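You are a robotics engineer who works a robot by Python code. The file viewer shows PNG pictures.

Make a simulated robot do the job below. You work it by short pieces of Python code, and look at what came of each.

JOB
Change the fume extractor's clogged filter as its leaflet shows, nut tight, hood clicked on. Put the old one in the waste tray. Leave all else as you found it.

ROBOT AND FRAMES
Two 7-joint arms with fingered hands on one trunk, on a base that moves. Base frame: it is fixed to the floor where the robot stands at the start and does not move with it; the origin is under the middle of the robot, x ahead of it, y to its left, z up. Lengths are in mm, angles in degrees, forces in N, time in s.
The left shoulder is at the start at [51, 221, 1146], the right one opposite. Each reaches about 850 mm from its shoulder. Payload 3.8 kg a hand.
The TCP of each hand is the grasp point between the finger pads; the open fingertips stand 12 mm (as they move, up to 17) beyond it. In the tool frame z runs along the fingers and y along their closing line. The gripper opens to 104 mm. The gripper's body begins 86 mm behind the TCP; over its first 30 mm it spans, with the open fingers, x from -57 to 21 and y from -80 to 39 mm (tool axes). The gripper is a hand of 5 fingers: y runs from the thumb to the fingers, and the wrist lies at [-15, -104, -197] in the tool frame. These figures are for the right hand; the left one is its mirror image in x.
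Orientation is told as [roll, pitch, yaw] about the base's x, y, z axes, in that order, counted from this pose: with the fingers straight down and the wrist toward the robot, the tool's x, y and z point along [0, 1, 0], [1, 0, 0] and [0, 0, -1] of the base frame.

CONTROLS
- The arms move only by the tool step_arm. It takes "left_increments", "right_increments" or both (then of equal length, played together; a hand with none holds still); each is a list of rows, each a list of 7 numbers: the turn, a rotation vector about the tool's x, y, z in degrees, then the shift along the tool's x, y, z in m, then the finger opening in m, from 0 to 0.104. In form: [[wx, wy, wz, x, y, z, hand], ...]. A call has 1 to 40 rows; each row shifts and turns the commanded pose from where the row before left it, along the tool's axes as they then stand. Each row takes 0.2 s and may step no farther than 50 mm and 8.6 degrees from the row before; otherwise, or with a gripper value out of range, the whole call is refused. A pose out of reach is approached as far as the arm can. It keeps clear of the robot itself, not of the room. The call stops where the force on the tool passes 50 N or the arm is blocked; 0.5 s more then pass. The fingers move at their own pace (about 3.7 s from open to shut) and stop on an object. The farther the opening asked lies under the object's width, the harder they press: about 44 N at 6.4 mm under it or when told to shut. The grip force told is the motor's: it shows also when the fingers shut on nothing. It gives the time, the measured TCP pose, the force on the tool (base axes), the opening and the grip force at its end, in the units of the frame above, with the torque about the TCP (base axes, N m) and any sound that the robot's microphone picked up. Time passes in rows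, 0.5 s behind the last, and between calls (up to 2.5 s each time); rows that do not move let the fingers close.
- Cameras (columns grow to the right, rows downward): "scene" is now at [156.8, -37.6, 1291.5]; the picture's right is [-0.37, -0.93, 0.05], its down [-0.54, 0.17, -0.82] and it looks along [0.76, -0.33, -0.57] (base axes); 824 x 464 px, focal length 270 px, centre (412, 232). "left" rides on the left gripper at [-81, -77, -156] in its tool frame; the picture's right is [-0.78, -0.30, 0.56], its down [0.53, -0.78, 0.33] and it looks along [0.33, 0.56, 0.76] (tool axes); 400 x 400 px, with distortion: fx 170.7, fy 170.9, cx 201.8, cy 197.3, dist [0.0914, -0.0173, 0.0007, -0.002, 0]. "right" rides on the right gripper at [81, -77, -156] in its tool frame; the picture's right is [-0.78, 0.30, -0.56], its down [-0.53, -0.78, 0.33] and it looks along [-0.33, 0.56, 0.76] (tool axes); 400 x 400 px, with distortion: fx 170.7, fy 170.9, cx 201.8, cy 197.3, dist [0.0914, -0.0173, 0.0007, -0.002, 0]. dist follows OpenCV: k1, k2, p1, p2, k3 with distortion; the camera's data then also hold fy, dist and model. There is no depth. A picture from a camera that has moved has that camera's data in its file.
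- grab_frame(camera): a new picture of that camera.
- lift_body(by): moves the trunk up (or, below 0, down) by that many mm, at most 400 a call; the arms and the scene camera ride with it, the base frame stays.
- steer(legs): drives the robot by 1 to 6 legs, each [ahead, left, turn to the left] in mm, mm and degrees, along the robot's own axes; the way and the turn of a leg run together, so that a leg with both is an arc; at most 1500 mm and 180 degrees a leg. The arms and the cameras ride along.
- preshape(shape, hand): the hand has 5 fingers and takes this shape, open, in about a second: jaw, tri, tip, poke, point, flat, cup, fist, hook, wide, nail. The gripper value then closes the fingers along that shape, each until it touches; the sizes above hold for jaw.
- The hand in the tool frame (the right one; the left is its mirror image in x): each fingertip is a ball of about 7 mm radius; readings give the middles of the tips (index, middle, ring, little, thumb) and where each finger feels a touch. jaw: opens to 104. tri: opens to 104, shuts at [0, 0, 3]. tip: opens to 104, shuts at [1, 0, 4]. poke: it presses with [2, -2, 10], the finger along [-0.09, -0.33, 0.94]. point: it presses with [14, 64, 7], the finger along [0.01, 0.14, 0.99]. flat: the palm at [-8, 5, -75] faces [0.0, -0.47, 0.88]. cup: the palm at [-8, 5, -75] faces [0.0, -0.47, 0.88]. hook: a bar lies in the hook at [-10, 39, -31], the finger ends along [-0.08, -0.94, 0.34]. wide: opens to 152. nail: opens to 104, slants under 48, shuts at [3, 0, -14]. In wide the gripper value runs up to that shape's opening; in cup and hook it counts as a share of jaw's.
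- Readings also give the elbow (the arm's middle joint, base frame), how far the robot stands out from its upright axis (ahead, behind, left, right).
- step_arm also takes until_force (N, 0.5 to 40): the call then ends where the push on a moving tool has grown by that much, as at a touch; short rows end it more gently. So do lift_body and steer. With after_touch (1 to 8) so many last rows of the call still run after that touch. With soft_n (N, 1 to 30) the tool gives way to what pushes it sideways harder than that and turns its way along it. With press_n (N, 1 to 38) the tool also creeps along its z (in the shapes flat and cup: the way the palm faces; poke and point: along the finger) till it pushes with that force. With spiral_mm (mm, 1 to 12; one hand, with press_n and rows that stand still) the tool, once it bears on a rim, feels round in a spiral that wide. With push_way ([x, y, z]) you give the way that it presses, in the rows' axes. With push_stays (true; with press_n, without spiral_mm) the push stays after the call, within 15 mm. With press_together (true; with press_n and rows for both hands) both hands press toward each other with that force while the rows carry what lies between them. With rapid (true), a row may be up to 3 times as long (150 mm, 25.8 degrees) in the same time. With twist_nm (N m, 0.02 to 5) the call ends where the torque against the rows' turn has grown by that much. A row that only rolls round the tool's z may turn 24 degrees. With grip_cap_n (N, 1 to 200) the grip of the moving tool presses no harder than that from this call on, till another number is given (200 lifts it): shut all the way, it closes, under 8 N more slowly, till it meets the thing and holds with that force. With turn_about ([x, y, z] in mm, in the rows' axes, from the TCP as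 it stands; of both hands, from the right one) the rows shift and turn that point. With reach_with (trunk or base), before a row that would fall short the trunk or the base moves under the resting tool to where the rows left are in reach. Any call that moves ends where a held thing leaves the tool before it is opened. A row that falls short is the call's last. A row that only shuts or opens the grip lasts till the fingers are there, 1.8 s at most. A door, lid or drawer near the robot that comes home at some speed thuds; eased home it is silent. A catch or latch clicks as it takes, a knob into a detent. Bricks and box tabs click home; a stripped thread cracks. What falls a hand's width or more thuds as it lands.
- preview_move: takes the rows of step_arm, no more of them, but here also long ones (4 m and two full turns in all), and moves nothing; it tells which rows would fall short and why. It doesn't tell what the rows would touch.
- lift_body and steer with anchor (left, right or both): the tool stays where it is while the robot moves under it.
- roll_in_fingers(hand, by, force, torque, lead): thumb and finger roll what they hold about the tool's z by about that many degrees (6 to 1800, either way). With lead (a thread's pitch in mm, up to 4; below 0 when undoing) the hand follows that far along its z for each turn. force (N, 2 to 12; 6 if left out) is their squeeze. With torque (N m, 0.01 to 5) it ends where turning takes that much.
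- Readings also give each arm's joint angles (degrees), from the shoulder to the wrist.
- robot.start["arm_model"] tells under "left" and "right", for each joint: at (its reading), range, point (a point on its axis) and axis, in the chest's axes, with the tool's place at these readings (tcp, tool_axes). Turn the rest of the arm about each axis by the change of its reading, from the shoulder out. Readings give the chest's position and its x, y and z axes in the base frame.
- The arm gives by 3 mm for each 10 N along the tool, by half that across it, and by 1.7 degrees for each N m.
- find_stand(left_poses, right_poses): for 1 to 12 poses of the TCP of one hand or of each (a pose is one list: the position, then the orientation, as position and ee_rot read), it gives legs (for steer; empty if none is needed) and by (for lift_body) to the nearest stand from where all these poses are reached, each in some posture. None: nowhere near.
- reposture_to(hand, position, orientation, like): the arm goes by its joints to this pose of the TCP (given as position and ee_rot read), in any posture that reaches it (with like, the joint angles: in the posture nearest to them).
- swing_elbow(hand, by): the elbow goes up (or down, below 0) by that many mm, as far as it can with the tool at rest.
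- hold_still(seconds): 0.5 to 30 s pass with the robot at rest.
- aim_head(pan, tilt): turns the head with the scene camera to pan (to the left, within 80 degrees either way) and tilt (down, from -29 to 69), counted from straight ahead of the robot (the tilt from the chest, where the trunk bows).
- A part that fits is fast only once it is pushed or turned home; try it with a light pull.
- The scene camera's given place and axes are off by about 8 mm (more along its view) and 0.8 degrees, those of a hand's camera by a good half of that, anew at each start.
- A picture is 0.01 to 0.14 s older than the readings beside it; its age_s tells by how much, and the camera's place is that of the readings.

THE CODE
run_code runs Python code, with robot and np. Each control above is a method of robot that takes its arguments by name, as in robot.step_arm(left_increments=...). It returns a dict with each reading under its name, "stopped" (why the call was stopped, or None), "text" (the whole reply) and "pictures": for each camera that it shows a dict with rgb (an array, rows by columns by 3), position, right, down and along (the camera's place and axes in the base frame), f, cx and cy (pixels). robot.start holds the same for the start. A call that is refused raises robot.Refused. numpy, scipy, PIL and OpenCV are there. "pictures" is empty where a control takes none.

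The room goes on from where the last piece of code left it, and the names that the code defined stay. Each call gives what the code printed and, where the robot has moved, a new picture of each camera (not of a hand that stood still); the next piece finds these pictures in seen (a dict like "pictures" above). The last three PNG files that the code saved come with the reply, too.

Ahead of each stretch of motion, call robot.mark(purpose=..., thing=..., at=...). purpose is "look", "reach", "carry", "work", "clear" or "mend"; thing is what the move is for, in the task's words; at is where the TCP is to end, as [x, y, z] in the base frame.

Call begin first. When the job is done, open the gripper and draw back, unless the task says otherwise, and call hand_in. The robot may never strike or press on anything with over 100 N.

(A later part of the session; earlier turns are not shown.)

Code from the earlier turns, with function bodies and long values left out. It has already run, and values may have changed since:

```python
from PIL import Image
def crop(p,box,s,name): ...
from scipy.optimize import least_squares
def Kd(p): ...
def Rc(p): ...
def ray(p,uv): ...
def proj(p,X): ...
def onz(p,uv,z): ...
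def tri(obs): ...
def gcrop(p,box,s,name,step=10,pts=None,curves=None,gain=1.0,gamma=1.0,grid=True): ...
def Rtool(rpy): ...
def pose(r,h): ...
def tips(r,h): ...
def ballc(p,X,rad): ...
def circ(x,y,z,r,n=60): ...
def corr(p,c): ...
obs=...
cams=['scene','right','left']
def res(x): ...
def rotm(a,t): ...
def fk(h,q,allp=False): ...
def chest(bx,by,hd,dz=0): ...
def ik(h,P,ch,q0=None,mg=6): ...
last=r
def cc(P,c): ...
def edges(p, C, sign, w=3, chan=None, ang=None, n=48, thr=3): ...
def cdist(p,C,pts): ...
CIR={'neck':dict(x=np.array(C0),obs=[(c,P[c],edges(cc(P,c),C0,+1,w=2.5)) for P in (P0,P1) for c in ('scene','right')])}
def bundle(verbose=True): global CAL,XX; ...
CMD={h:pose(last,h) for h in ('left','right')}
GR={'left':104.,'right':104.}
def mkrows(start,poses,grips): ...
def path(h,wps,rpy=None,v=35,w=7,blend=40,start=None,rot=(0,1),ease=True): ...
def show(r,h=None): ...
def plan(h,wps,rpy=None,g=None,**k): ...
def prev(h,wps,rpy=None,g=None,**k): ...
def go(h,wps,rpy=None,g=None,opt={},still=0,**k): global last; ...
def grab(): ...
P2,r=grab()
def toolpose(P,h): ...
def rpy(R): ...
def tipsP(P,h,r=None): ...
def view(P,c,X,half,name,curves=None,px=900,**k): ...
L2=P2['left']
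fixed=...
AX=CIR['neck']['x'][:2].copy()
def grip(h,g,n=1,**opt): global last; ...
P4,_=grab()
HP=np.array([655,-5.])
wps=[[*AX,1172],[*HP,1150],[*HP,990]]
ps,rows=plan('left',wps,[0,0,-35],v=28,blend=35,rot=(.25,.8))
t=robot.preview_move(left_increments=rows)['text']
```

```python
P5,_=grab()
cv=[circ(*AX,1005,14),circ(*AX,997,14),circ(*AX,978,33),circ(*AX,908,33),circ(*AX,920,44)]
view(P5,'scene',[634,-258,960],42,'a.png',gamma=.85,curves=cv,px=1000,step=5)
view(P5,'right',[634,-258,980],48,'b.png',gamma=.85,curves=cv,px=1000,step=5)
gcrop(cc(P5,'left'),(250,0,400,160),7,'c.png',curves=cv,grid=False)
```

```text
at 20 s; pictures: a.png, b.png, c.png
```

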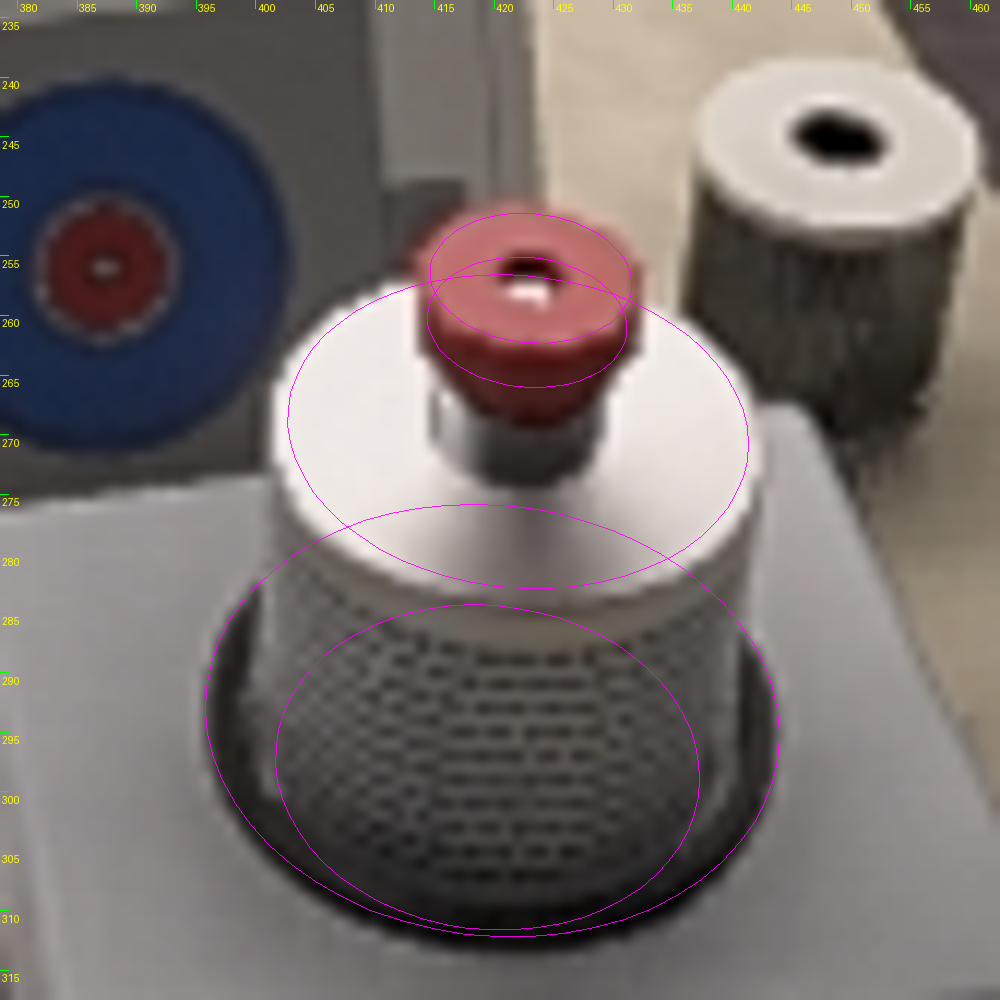

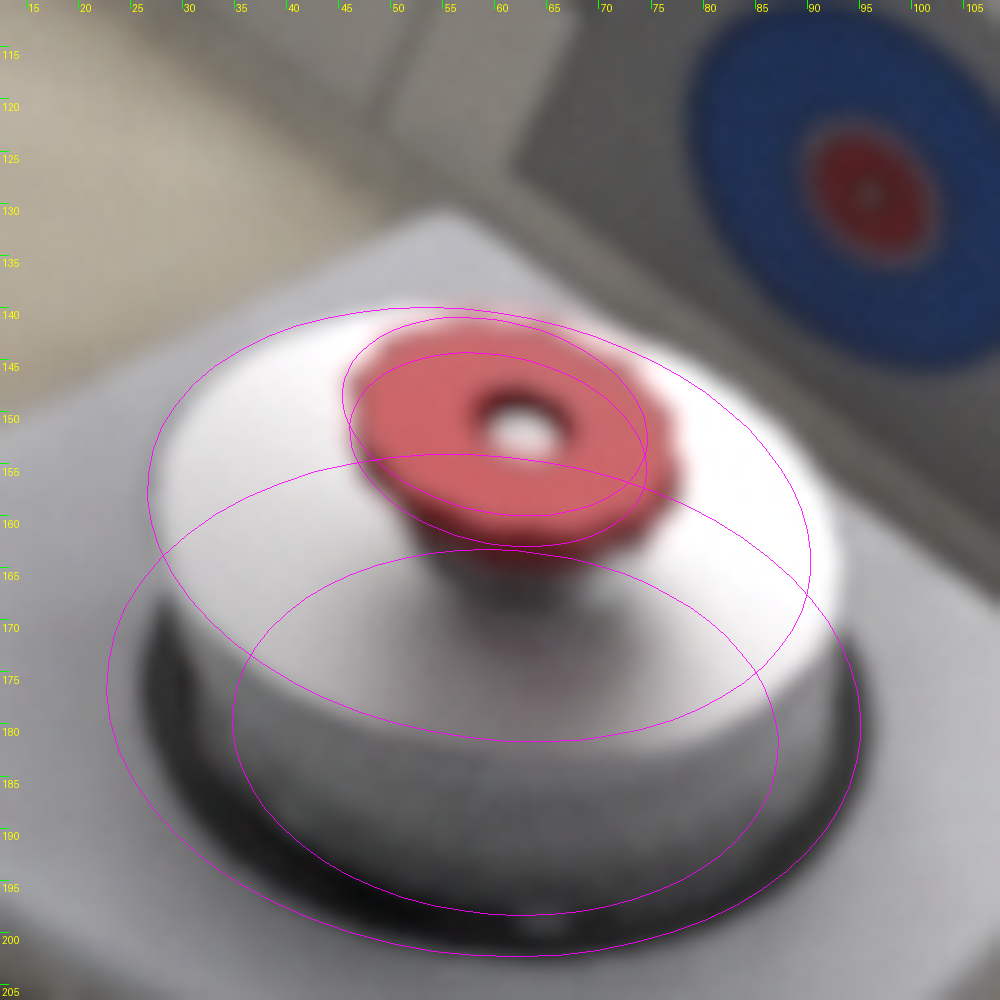

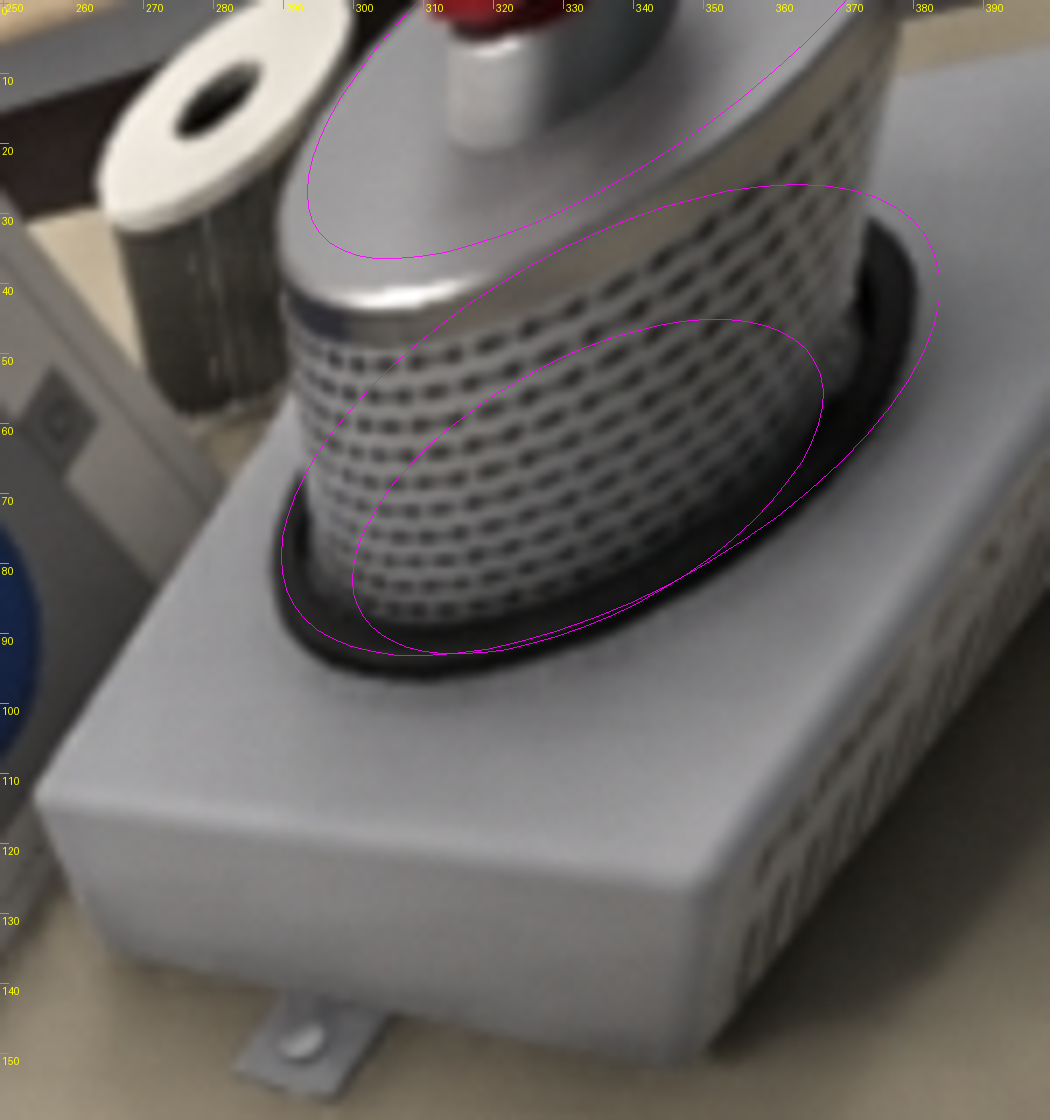

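```python
HOOD_SET=pose(last,'left')
robot.mark(purpose="clear",thing="hood",at=[655,-20,1040])
r=grip('left',66,1)
CMD['left']=(np.array([655,-4,971.7]),Rtool([-.15,.2,-35.1]))
r=go('left',[[655,-4,1030],[653,-30,1045]],v=22,blend=15)
robot.mark(purpose="reach",thing="nut",at=[635,-258,1001])
r=robot.preshape(shape='tip',hand='left'); show(r,'left')
r=go('left',[[636,-250,1055],[635,-258.3,1026]],[0,0,-50],g=46,v=28,blend=25)
P6,_=grab()
print(toolpose(P6,'left')[0],rpy(toolpose(P6,'left')[1]))
cv=[circ(635,-258.3,1002,15),circ(635,-258.3,1002,4.3),circ(635,-258.3,975,35)]
for c,n,hf in zip(cams,'abc',(45,70,50)):
    view(P6,c,[635,-258,1005],hf,n+'.png',curves=cv+[ballc(cc(P6,c),X,7) for X in tipsP(P6,'left')[[0,4]]],gamma=.75,step=5)
```

```text
t: 21.2
left_position: [655.0, -3.5, 971.2]
left_ee_rot: [-0.2, 0.4, -35.2]
left_wrist_force: [0.1, 0.7, -0.7]
left_mean force: [0.0, 0.08, -0.27]
left_wrist_torque: [-0.01, 0.03, -0.03]
left_grip_width: 67.2
left_grasp_force: 0.0
left_shape: tri
left_fingertips: [[-9.4, 39.9, 3.7], [9.1, 39.8, 4.1], [24.2, -7.1, -55.9], [36.6, -7.7, -63.8], [0.1, -41.3, 2.5]]
left_joint angles: [82.4, 46.3, -68.8, 116.6, 65.0, -72.1, 33.2]
left_elbow: [432.5, 355.6, 1096.1]
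left joints allow a turn about the tool's z of: [190.0, -150.0]
stopped: None

t: 22.8
left_position: [653.7, -30.4, 1045.7]
left_ee_rot: [-0.2, 0.4, -35.1]
left_wrist_force: [-1.2, 0.7, 0.6]
left_wrist_torque: [0.0, 0.02, 0.01]
left_grip_width: 67.1
left_grasp_force: 0.0
left_shape: tri
left_fingertips: [[-9.4, 39.9, 3.7], [9.1, 39.8, 4.1], [24.2, -7.1, -55.9], [36.8, -8.3, -61.7], [0.1, -41.3, 2.5]]
left_joint angles: [90.1, 39.1, -64.6, 112.6, 70.7, -80.9, 34.9]
left_elbow: [457.5, 325.9, 1123.6]
left joints allow a turn about the tool's z of: [170.0, -170.0]
stopped: None

t: 23.7
left_position: [653.5, -30.2, 1045.7]
left_ee_rot: [-0.2, 0.4, -35.1]
left_wrist_force: [0.7, 0.4, 0.2]
left_wrist_torque: [0.0, 0.0, -0.02]
left_grip_width: 96.7
left_grasp_force: 0.0
left_shape: tip
left_fingertips: [[0.5, 56.9, 2.8], [10.1, -3.4, -43.4], [24.2, -7.1, -55.9], [36.8, -8.3, -61.7], [0.0, -60.0, 0.6]]
left_joint angles: [90.1, 39.2, -64.6, 112.7, 70.7, -80.9, 34.9]
left_elbow: [457.5, 325.9, 1123.6]
stopped: None

t: 26.4
left_position: [635.9, -257.3, 1025.9]
left_ee_rot: [0.2, 0.2, -49.8]
left_wrist_force: [-0.6, 0.2, 0.2]
left_wrist_torque: [-0.01, 0.03, 0.05]
left_grip_width: 45.1
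left_grasp_force: 0.1
left_shape: tip
left_fingertips: [[0.3, 29.6, 4.7], [9.0, -3.9, -46.7], [24.9, -7.2, -55.3], [35.4, -7.8, -61.8], [0.2, -30.9, 2.4]]
left_joint angles: [94.7, 1.5, -73.5, 85.0, 65.3, -74.7, 32.3]
left_elbow: [506.1, 139.4, 1135.5]
left joints allow a turn about the tool's z of: [80.0, -80.0]
stopped: None

[ 634.58 -258.97 1027.42] [ -0.04   0.12 -49.91]
at 26 s; pictures: scene, left, a.png, b.png, c.png
```

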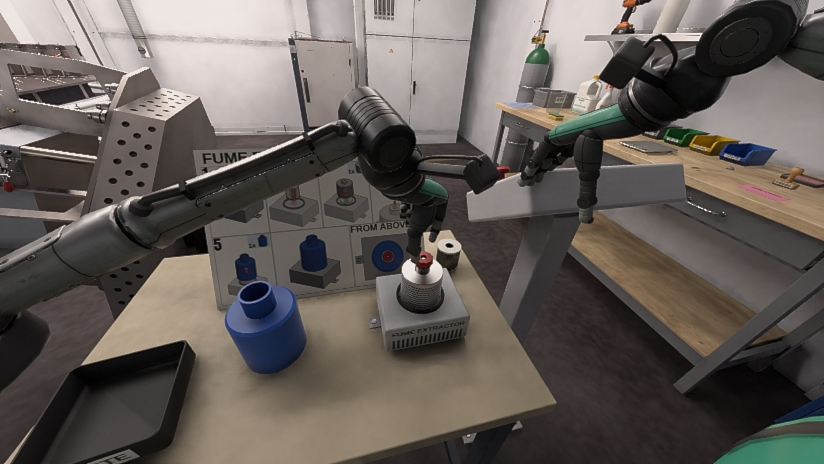

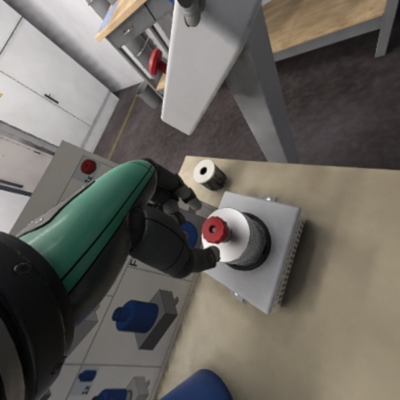

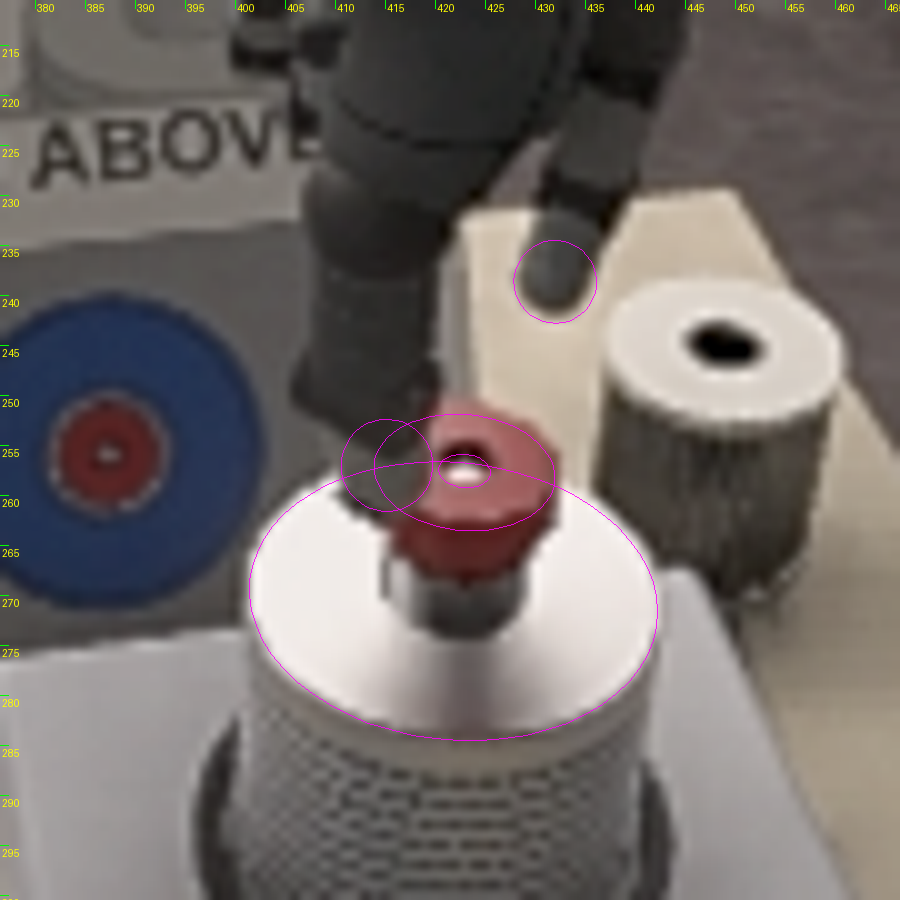

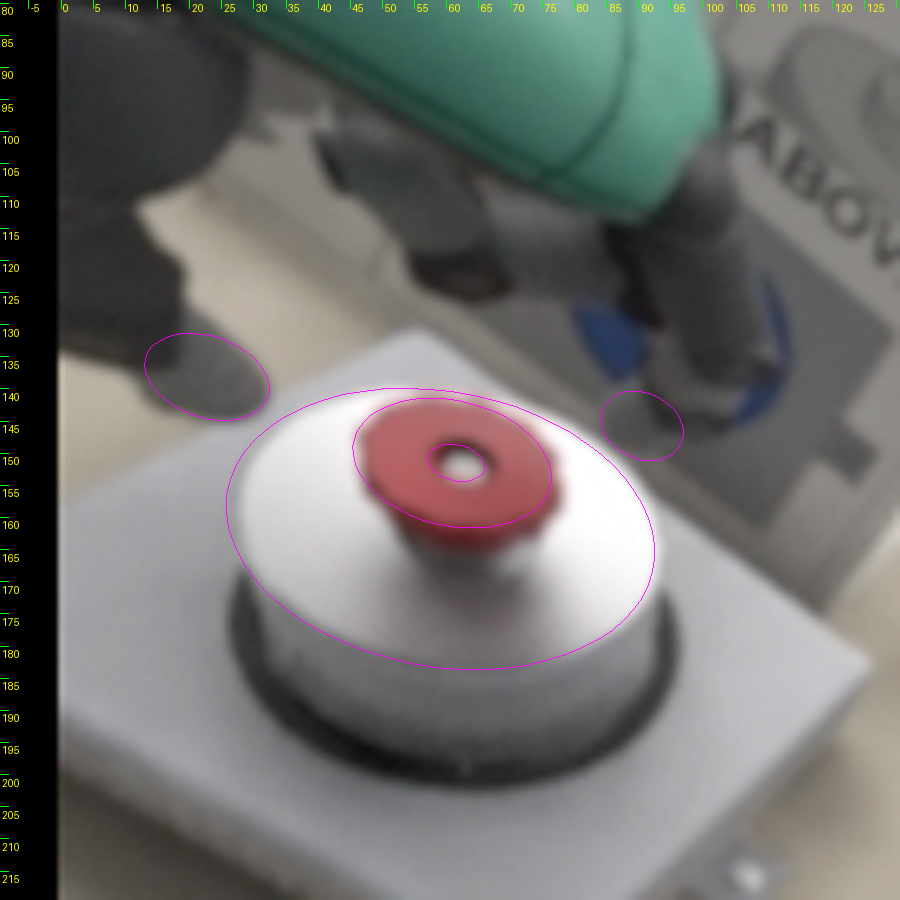

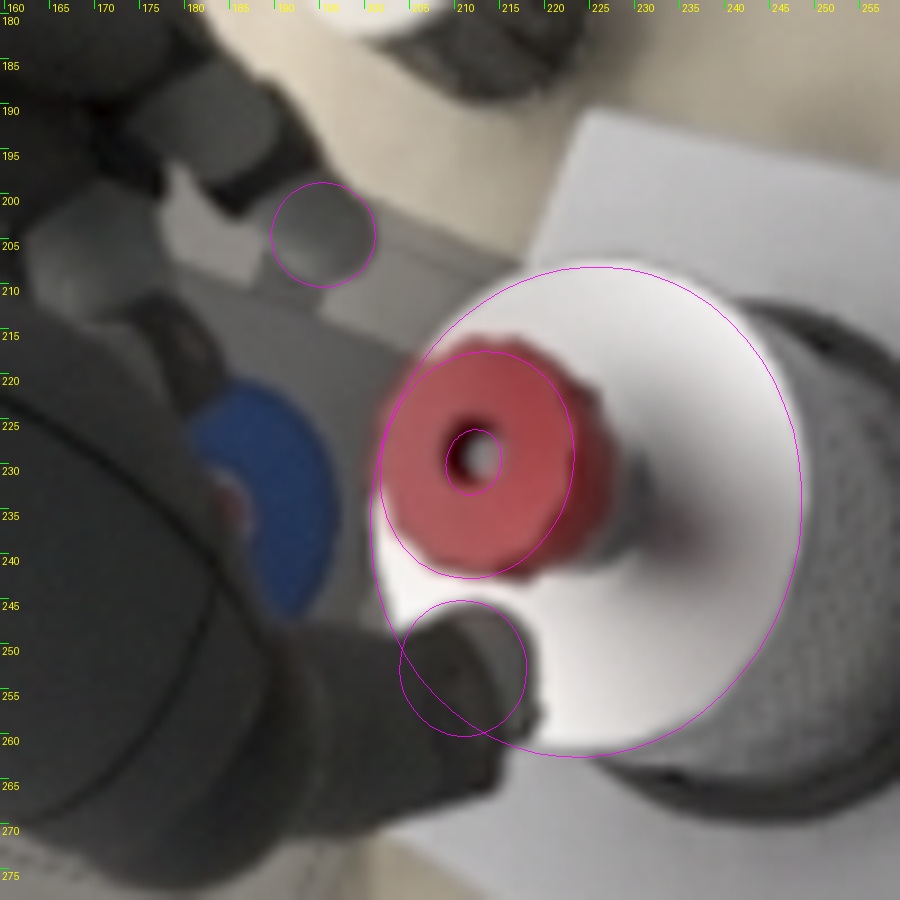

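```python
NT=tri([(cc(P5,'scene'),(422.9,256.5)),(cc(P6,'scene'),(423,256.3)),(cc(P5,'right'),(62.9,151.4)),(cc(P6,'right'),(62.9,151.4)),(cc(P6,'left'),(212.2,228.9)),(cc(P6,'left'),(212.2,228.9))]); print(NT)
def fitc(pl,C0,fixr=False,fixz=False):
    def f(x):
        C=[x[0],x[1],C0[2] if fixz else x[2],C0[3] if fixr else x[3]]
        return np.concatenate([cdist(p,C,pts) for p,pts in pl]+[1e-4*(x-C0)])
    s=least_squares(f,np.array(C0,float),loss='soft_l1',f_scale=.3); return s.x,np.sqrt(np.mean(s.fun**2))
C0=(635.3,-258.7,975,35)
print('cage',fitc([(cc(P,c),edges(cc(P,c),C0,-1,w=3,chan=[0,.5,.5],ang=a,thr=12)) for P,c,a in [(P5,'scene',(30,270)),(P5,'right',(80,350)),(P6,'left',(140,330))]],C0))
C0=(635.3,-258.7,1002,15.3)
print('nut',fitc([(cc(P,c),edges(cc(P,c),C0,0,w=2,chan=[0,.5,.5],thr=5)) for P,c in [(P5,'scene'),(P5,'right'),(P6,'left')]],C0))
print(CMD['left'][0])
```

```text
(array([ 635.6, -259.2, 1003. ]), [1.1, 1.0, 0.4, 0.3, 0.9, 0.9])
cage (array([ 636.13, -259.24,  973.88,   35.24]), np.float64(0.4825652495947612))
nut (array([ 635.15, -259.4 , 1003.12,   15.51]), np.float64(0.6420576690908347))
[ 635.  -258.3 1026. ]
at 26 s; pictures: none, as the robot has not moved
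```

```python
r=go('left',[[635.3,-259.4,1001.7]],[0,0,-50],g=42,v=10)
P7,_=grab()
robot.mark(purpose="work",thing="nut",at=[635,-259,1015])
r=robot.roll_in_fingers(hand='left',by=-720,force=10,lead=-1.25); last=r; show(r,'left')
P8,_=grab()
def pair(Ps,c,X,half,name,px=600,**k):
    ims=[]
    for P in Ps:
        view(P,c,X,half,'/tmp/t.bmp',px=px,**k); ims.append(Image.open('/tmp/t.bmp').copy())
    W=Image.new('RGB',(sum(i.width for i in ims),ims[0].height)); x=0
    for i in ims: W.paste(i,(x,0)); x+=i.width
    W.save(name)
cv=[circ(635.6,-259.2,1003,4.3)]
for c,n,hf in zip(cams,'abc',(30,45,40)): pair([P7,P8],c,[635,-259,1000],hf,n+'.png',curves=cv,gamma=.75,step=5,px=700)
```

```text
t: 27.7
left_position: [635.5, -259.0, 1000.3]
left_ee_rot: [0.2, 0.2, -49.7]
left_wrist_force: [-0.5, 0.7, 0.2]
left_wrist_torque: [0.02, 0.01, -0.02]
left_grip_width: 43.2
left_grasp_force: 0.0
left_shape: tip
left_fingertips: [[-0.7, 27.4, 3.7], [9.0, -3.9, -46.7], [24.9, -7.2, -55.3], [36.8, -8.1, -61.2], [0.0, -28.1, 2.5]]
left_joint angles: [92.3, 1.8, -75.2, 85.6, 63.0, -72.8, 32.9]
left_elbow: [507.3, 141.7, 1122.4]
left joints allow a turn about the tool's z of: [80.0, -80.0]
stopped: None

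t: 93.3
left_position: [636.3, -257.9, 1003.4]
left_ee_rot: [-0.4, 0.4, 10.4]
left_wrist_force: [-0.4, 0.8, -0.5]
left_mean force: [-0.08, 0.18, -0.13]
left_wrist_torque: [-0.02, 0.02, 0.01]
left_grip_width: 37.8
left_grasp_force: 0.1
left_shape: tip
left_fingertips: [[-0.2, 25.7, 3.7], [8.6, -4.2, -48.0], [24.9, -7.1, -57.1], [36.1, -6.8, -64.0], [0.5, -25.6, 3.1]]
left_joint angles: [88.0, -16.4, -70.7, 74.4, 35.3, -108.3, 84.4]
left_elbow: [485.4, 52.2, 1105.6]
fingers rolled: -600.0
strokes: 7
stopped: None
at 93 s; pictures: scene, left, a.png, b.png, c.png
```

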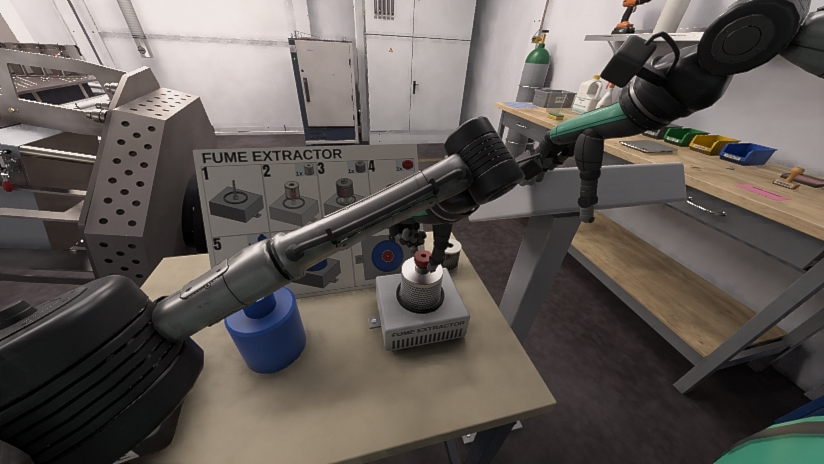

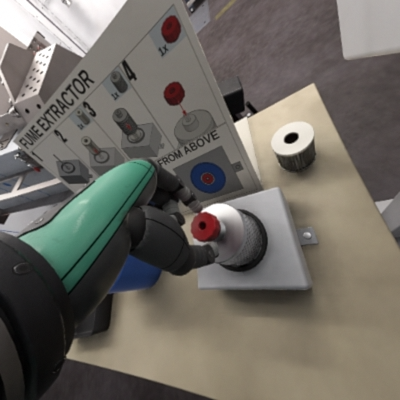

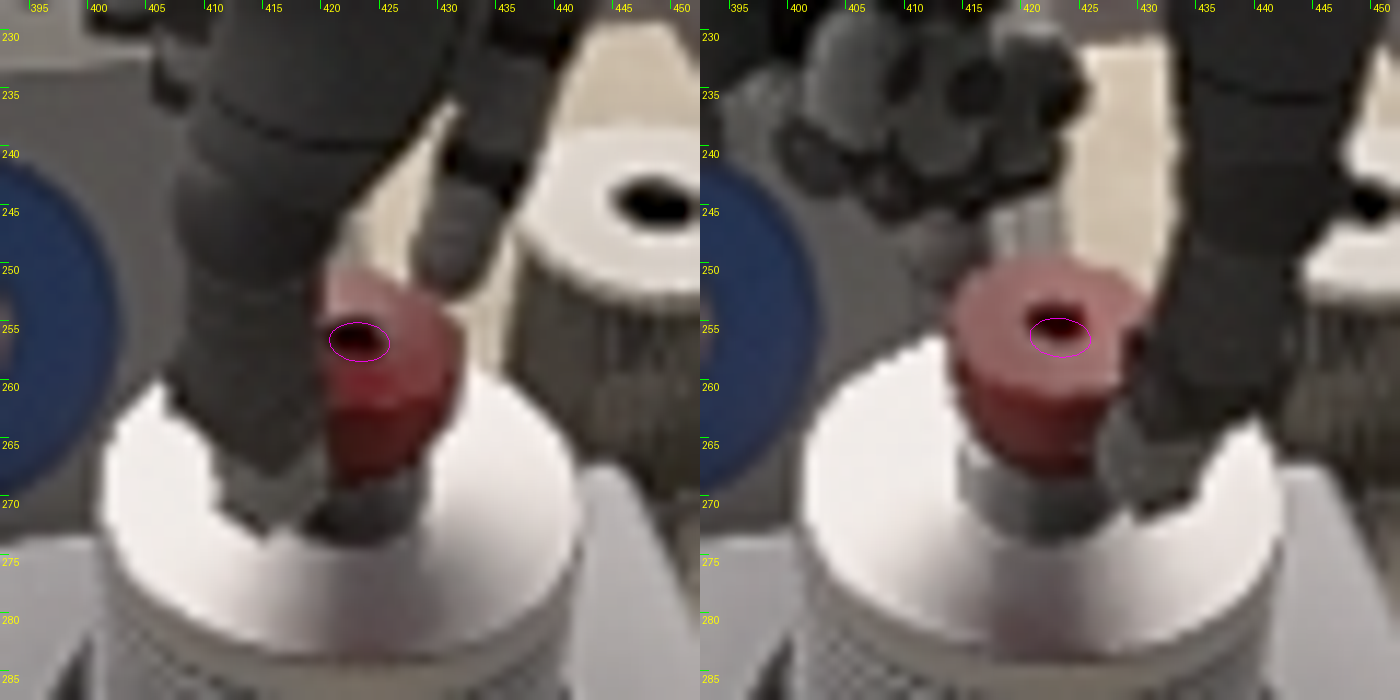

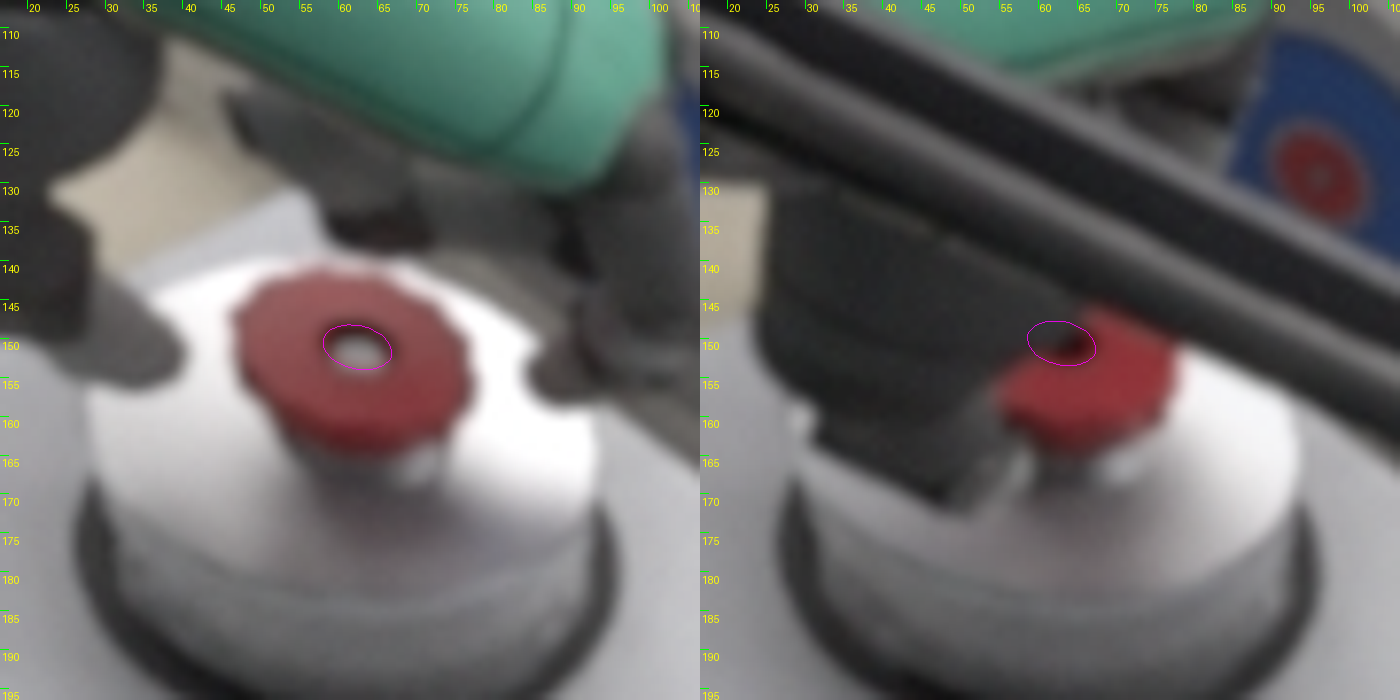

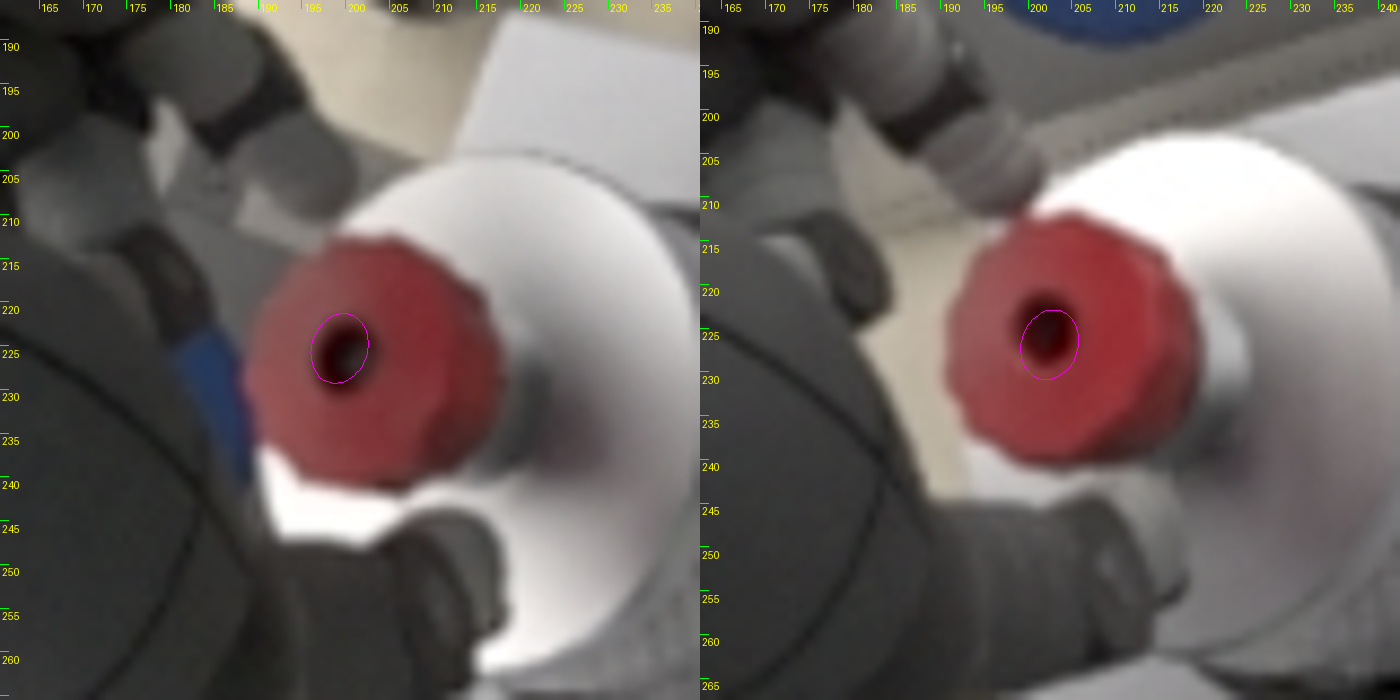

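```python
print(r['text'])
def holec(P,c,X,rad=5):
    p=cc(P,c); u,v=proj(p,X)[0]; a=p['rgb'][:,:,0].astype(float)
    for _ in range(3):
        V,U=np.mgrid[:a.shape[0],:a.shape[1]]; m=np.hypot(U-u,V-v)<rad
        ring=np.median(a[(np.hypot(U-u,V-v)<rad+1)&~m]); w=np.clip(ring*.8-a,0,None)*m
        u,v=(w*U).sum()/w.sum(),(w*V).sum()/w.sum()
    return u,v
for P in (P7,P8):
    a,b=holec(P,'scene',[635.6,-259.2,1004],3.2),holec(P,'left',[635.6,-259.2,1004],6)
    print(a,b,tri([(cc(P,'scene'),a),(cc(P,'left'),b)]),toolpose(P,'left')[0],toolpose(P,'right')[0])
for P in (P5,P6,P7,P8):
    a=P['scene']['rgb'].astype(float); print((a[246:273,424:427,0]-a[246:273,424:427,1]).mean(1).round())
print(robot.preview_move(left_increments=[[0,0,-10,0,0,0,.038]]*8)['text'])
```

```text
t: 93.3
left_position: [636.3, -257.9, 1003.4]
left_ee_rot: [-0.4, 0.4, 10.4]
left_wrist_force: [-0.4, 0.8, -0.5]
left_mean force: [-0.08, 0.18, -0.13]
left_wrist_torque: [-0.02, 0.02, 0.01]
left_grip_width: 37.8
left_grasp_force: 0.1
left_shape: tip
left_fingertips: [[-0.2, 25.7, 3.7], [8.6, -4.2, -48.0], [24.9, -7.1, -57.1], [36.1, -6.8, -64.0], [0.5, -25.6, 3.1]]
left_joint angles: [88.0, -16.4, -70.7, 74.4, 35.3, -108.3, 84.4]
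left_elbow: [485.4, 52.2, 1105.6]
right_position: [583.9, -435.0, 1114.8]
right_ee_rot: [0.0, -0.1, 0.0]
right_wrist_force: [0.1, 0.4, 0.2]
right_mean force: [0.3, 0.06, -0.26]
right_wrist_torque: [0.0, -0.02, 0.02]
right_grip_width: 103.6
right_grasp_force: 0.0
right_shape: jaw
right_fingertips: [[6.0, 57.6, 3.2], [-11.3, 58.5, 4.0], [-27.6, 59.0, -0.8], [-43.6, 58.1, -18.9], [-0.6, -58.5, 1.8]]
right_joint angles: [48.7, 109.5, -17.5, 121.5, 100.3, -68.6, 26.0]
right_elbow: [181.5, -559.3, 1230.0]
trunk travel left (down, up): [-223.0, 233.0]
robot x, y, heading: [164.6, -60.6, 0.1]
stands out: [524.0, 349.0, 350.0, 574.0]
chest position: [174.9, -59.6, 1151.1]
chest axes: [[0.9897, 0.0012, -0.1431], [-0.0012, 1.0, 0.0002], [0.1431, 0.0, 0.9897]]
head pan, tilt: [-21.8, 26.9]
fingers rolled: -600.0
strokes: 7
(np.float64(422.43780234968904), np.float64(256.55148583275746)) (np.float64(200.03698606571479), np.float64(226.23868914501978)) (array([ 634.7, -257.9, 1003.7]), [0.9, 0.9]) [ 635.33 -260.07 1001.22] [ 584.3  -435.77 1114.84]
(np.float64(422.97908040967536), np.float64(255.16931793419047)) (np.float64(202.09402903952176), np.float64(225.03936641043563)) (array([ 637.6, -259.4, 1003.8]), [0.3, 0.3]) [ 638.09 -257.93 1003.96] [ 583.3  -435.98 1115.44]
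[15. 15. 15. 16. 24. 44. 67. 81. 81. 73. 58. 52. 57. 70. 81. 85. 78. 63. 47. 39. 36. 33. 26. 17.  9.  5.  4.]
[15. 15. 16. 17. 24. 39. 56. 64. 62. 50. 36. 34. 43. 56. 65. 66. 59. 49. 43. 41. 39. 33. 24. 13.  5.  3.  2.]
[17. 16. 16. 17. 20. 29. 37. 40. 38. 31. 26. 28. 41. 55. 62. 61. 53. 40. 33. 30. 30. 26. 19. 10.  5.  3.  4.]
[15. 15. 17. 24. 35. 45. 50. 49. 48. 42. 45. 45. 45. 46. 45. 42. 35. 28. 23. 21. 19. 17. 12.  7.  4.  2.  2.]
left hand would fall short: row 3, 4, 5, 6, 7, 8 (row 3: joint 2 at its end (1 is at the shoulder); short by 1.0 mm and 5.0 degrees; no clear posture reaches the last pose from here; it does with the base 71.0 mm ahead and -71.0 to the left; it does with the tool turned by [-21.0, -21.0, 0.0] degrees about the base axes; with reach_with the robot looks for a place from which the rows are in reach)
left fingertips at the last pose, as now bent (base frame): [[637.0, -232.0, 998.0], [629.0, -262.0, 1051.0], [612.0, -265.0, 1060.0], [600.0, -265.0, 1067.0], [637.0, -284.0, 1000.0]]
at 93 s; pictures: scene
```

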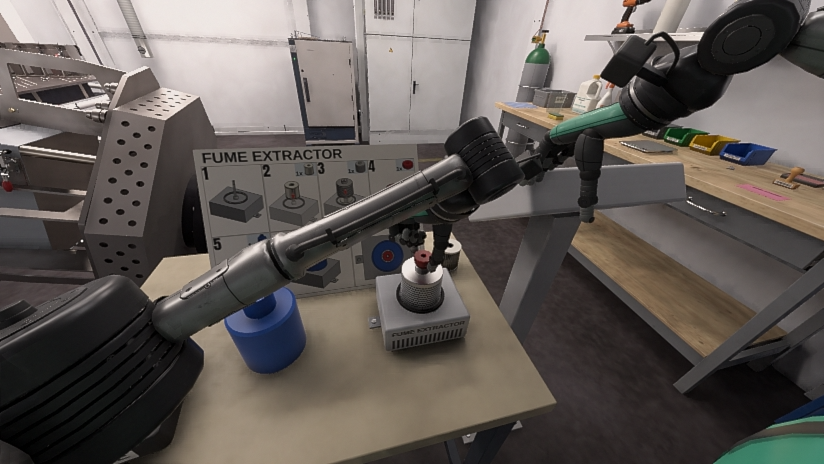

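```python
r=robot.step_arm(left_increments=[[0,0,21,0,0,-0.0001,.038]]*4); show(r,'left')
r=robot.roll_in_fingers(hand='left',by=-1800,force=8,lead=-1.5); last=r; show(r,'left')
P9,_=grab()
for c,n,hf in zip(cams,'abc',(30,45,40)): pair([P8,P9],c,[635,-259,1000],hf,n+'.png',curves=cv,gamma=.75,step=5,px=700)
for P in (P7,P8,P9):
    a=P['scene']['rgb'].astype(float); print((a[242:273,422:425,0]-a[242:273,422:425,1]).mean(1).round())
```

```text
t: 95.5
left_position: [637.6, -257.0, 1002.3]
left_ee_rot: [-0.6, -0.2, -73.7]
left_wrist_force: [0.1, -0.4, -0.1]
left_wrist_torque: [0.04, -0.01, -0.03]
left_grip_width: 37.7
left_grasp_force: 0.1
left_shape: tip
left_fingertips: [[-0.2, 25.7, 3.7], [8.2, -2.7, -46.5], [25.2, -7.4, -54.8], [37.3, -7.5, -62.1], [0.0, -27.1, 2.1]]
left_joint angles: [92.8, 2.8, -74.3, 78.6, 81.7, -66.6, 0.6]
left_elbow: [503.9, 145.4, 1122.5]
left joints allow a turn about the tool's z of: [60.0, -100.0]
stopped: None

t: 155.6
left_position: [636.4, -256.8, 1010.0]
left_ee_rot: [-1.2, 0.1, 6.8]
left_wrist_force: [0.4, -0.2, -0.8]
left_wrist_torque: [0.02, -0.02, 0.03]
left_grip_width: 26.0
left_grasp_force: 8.1
left_shape: tip
left_fingertips: [[-0.8, 20.2, 4.5], [8.7, -2.2, -58.6], [24.6, -5.1, -65.2], [37.6, -5.1, -70.4], [-0.5, -21.3, 2.7]]
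left_touch: [[0.4, 15.3, 3.9], -, -, -, [-0.6, -14.7, 3.0]]
left_joint angles: [93.1, -13.1, -75.1, 77.0, 43.3, -103.5, 85.9]
left_elbow: [494.9, 66.3, 1129.6]
fingers rolled: -450.0
strokes: 8
stopped: it has come off its thread and is still held
stopped: it has come off its thread and is still held

[ 2.  4.  6.  7.  9. 10. 10. 12. 19. 31. 39. 41. 36. 25. 11. 19. 37. 52. 60. 57. 47. 34. 28. 26. 25. 24. 18. 12.  6.  3.  3.]
[ 7.  9.  9. 10. 10. 10. 13. 23. 38. 47. 49. 45. 37. 17. 28. 36. 42. 45. 46. 46. 42. 35. 32. 29. 27. 23. 16.  9.  3.  1.  0.]
[11. 10. 10. 12. 19. 32. 44. 47. 42. 32. 14. 22. 32. 41. 46. 45. 41. 37. 34. 33. 29. 24. 16. 11.  9. 10.  9.  7.  5.  2.  1.]
at 156 s; pictures: scene, left, a.png, b.png, c.png
```

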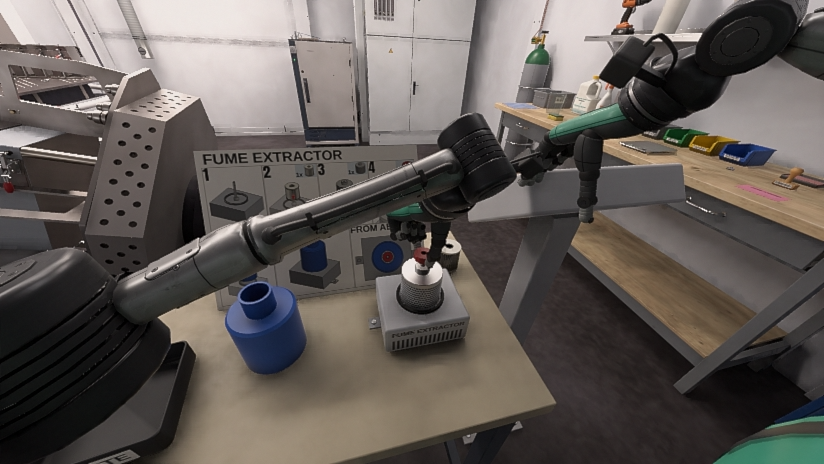

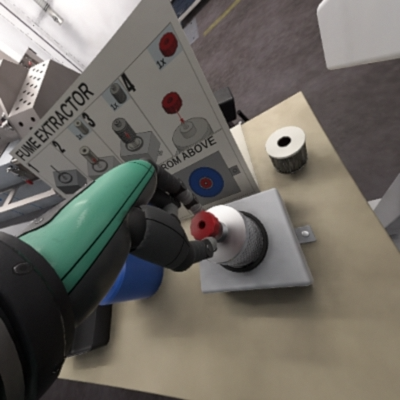

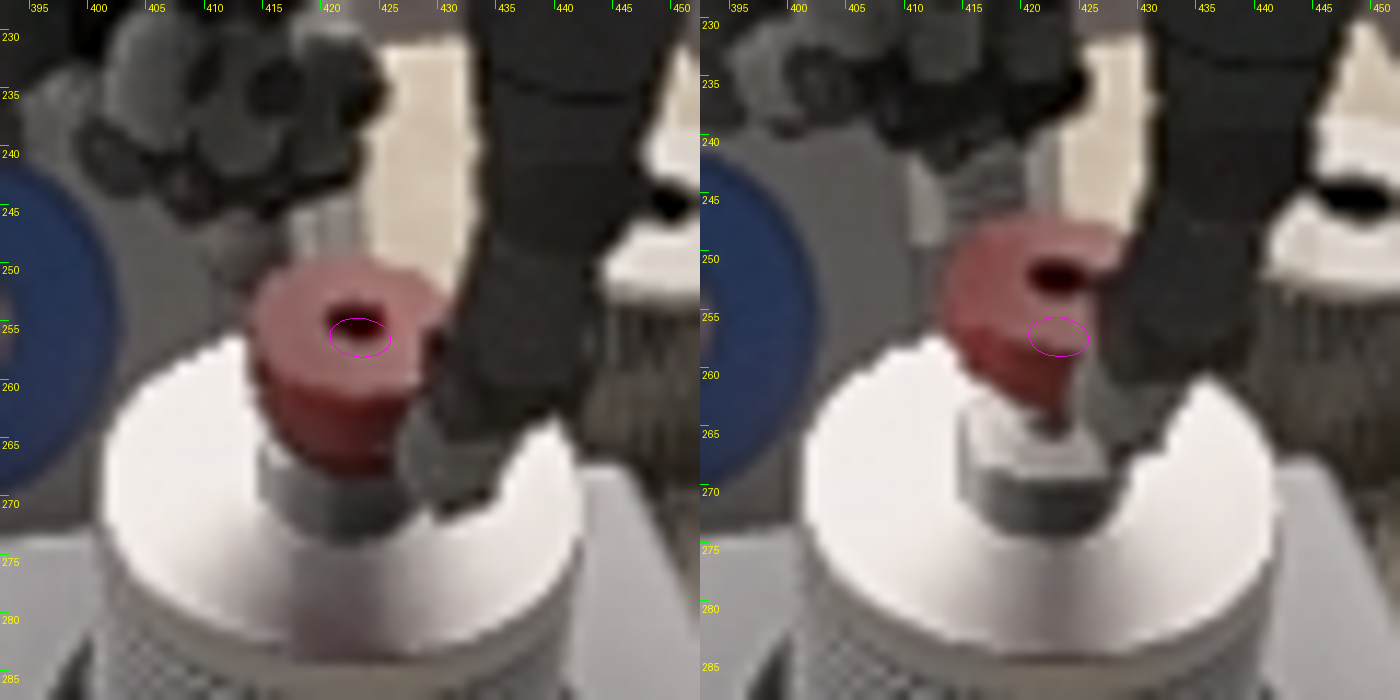

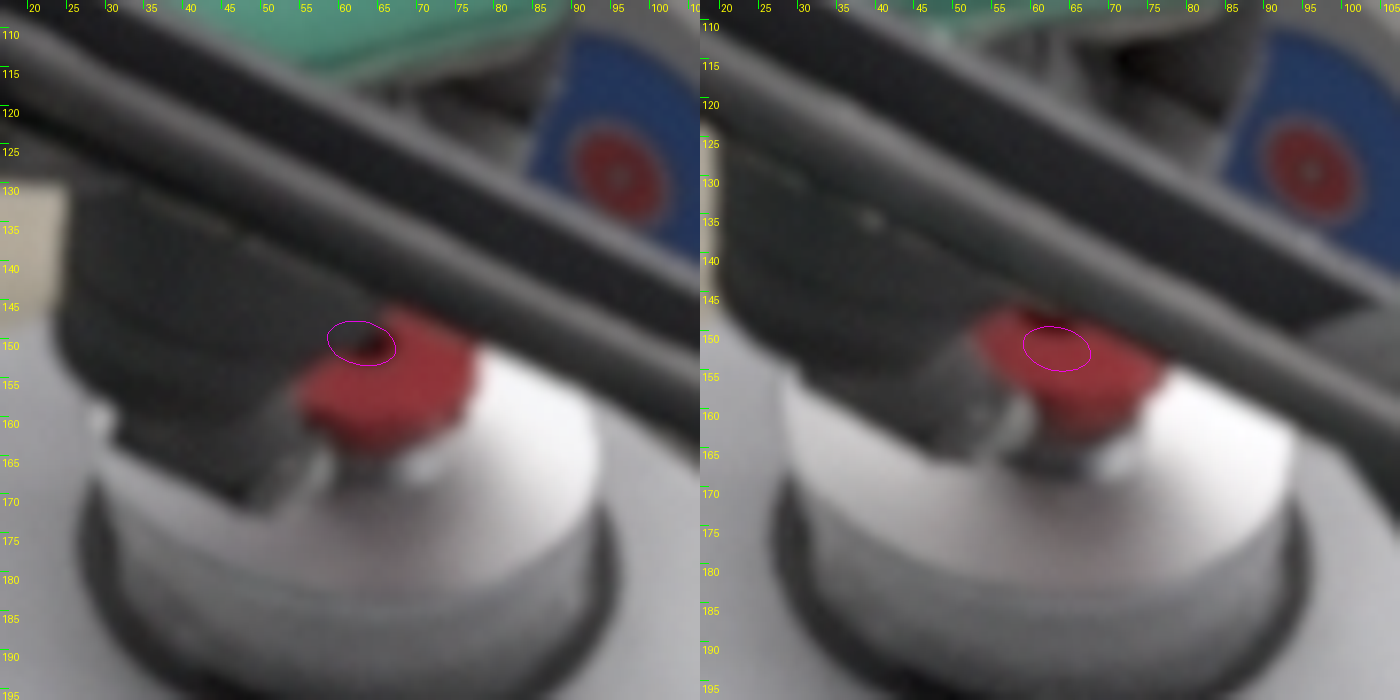

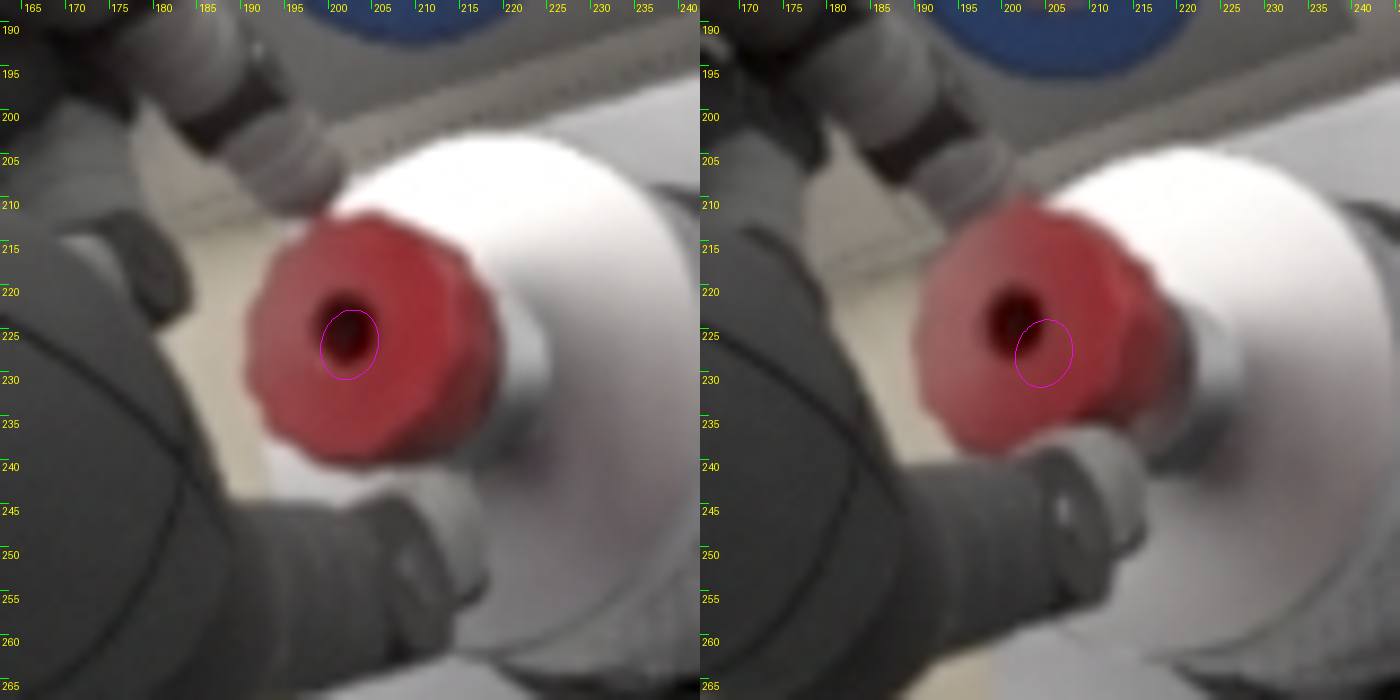

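```python
NUT_OFF=pose(last,'left'); print(NUT_OFF[0],toolpose(P9,'left')[0],rpy(toolpose(P9,'left')[1]))
CMD['left']=pose(last,'left'); p0=CMD['left'][0].copy()
PARK=[780,240,1125]
ps=path('left',[p0+[0,0,18]],v=6,ease=False)
ps+=path('left',[p0+[0,0,75],PARK],[0,0,0],v=34,blend=40,start=ps[-1],rot=(.15,1))
rows=mkrows(CMD['left'],ps,[0]*len(ps))
t=robot.preview_move(left_increments=rows)['text']; print(len(rows),t)
if t.startswith('every row'):
    robot.mark(purpose="carry",thing="nut",at=PARK)
    r=robot.step_arm(left_increments=rows,grip_cap_n=9); last=r; CMD['left']=ps[-1]; GR['left']=0; show(r,'left')
P10,_=grab()
def inhand(P,h,name,half=35,px=600,**k):
    p,R=toolpose(P,h); view(P,h,p,half,name,px=px,**k)
def side(names,out):
    ims=[Image.open(n) for n in names]; W=Image.new('RGB',(sum(i.width for i in ims),max(i.height for i in ims))); x=0
    for i in ims: W.paste(i,(x,0)); x+=i.width
    W.save(out)
def nutcheck(P,out='c.png'):
    inhand(P9,'left','/tmp/1.bmp',gamma=.75); inhand(P,'left','/tmp/2.bmp',gamma=.75); side(['/tmp/1.bmp','/tmp/2.bmp'],out)
cv=[circ(635.6,-259.2,1000,3),circ(635.6,-259.2,986,12),circ(635.6,-259.2,974.5,35)]
view(P10,'scene',[635,-259,985],28,'a.png',curves=cv,step=5); view(P10,'right',[635,-259,985],40,'b.png',curves=cv,step=5)
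nutcheck(P10)
```

```text
[ 636.4 -256.8 1010. ] [ 637.52 -258.93 1010.44] [-1.38  0.08  6.7 ]
23 every row is in reach
left fingertips at the last pose, as now bent (base frame): [[800.0, 239.0, 1120.0], [778.0, 249.0, 1183.0], [775.0, 265.0, 1189.0], [775.0, 277.0, 1194.0], [759.0, 240.0, 1121.0]]
t: 161.3
left_position: [779.3, 239.6, 1123.5]
left_ee_rot: [0.0, 0.1, 0.0]
left_wrist_force: [0.7, 0.0, -0.3]
left_wrist_torque: [0.04, 0.02, -0.01]
left_grip_width: 25.8
left_grasp_force: 9.3
left_shape: tip
left_fingertips: [[0.9, 19.6, 4.7], [8.7, -2.2, -58.6], [25.1, -4.0, -66.4], [36.9, -4.2, -71.1], [0.6, -20.7, 2.6]]
left_touch: [[0.6, 14.1, 4.3], -, -, -, [0.3, -15.1, 3.3]]
left_joint angles: [110.1, 54.6, -77.2, 83.6, 76.6, -80.7, 28.4]
left_elbow: [402.6, 384.2, 1191.2]
left joints allow a turn about the tool's z of: [80.0, -110.0]
stopped: None
at 161 s; pictures: scene, left, a.png, b.png, c.png
```

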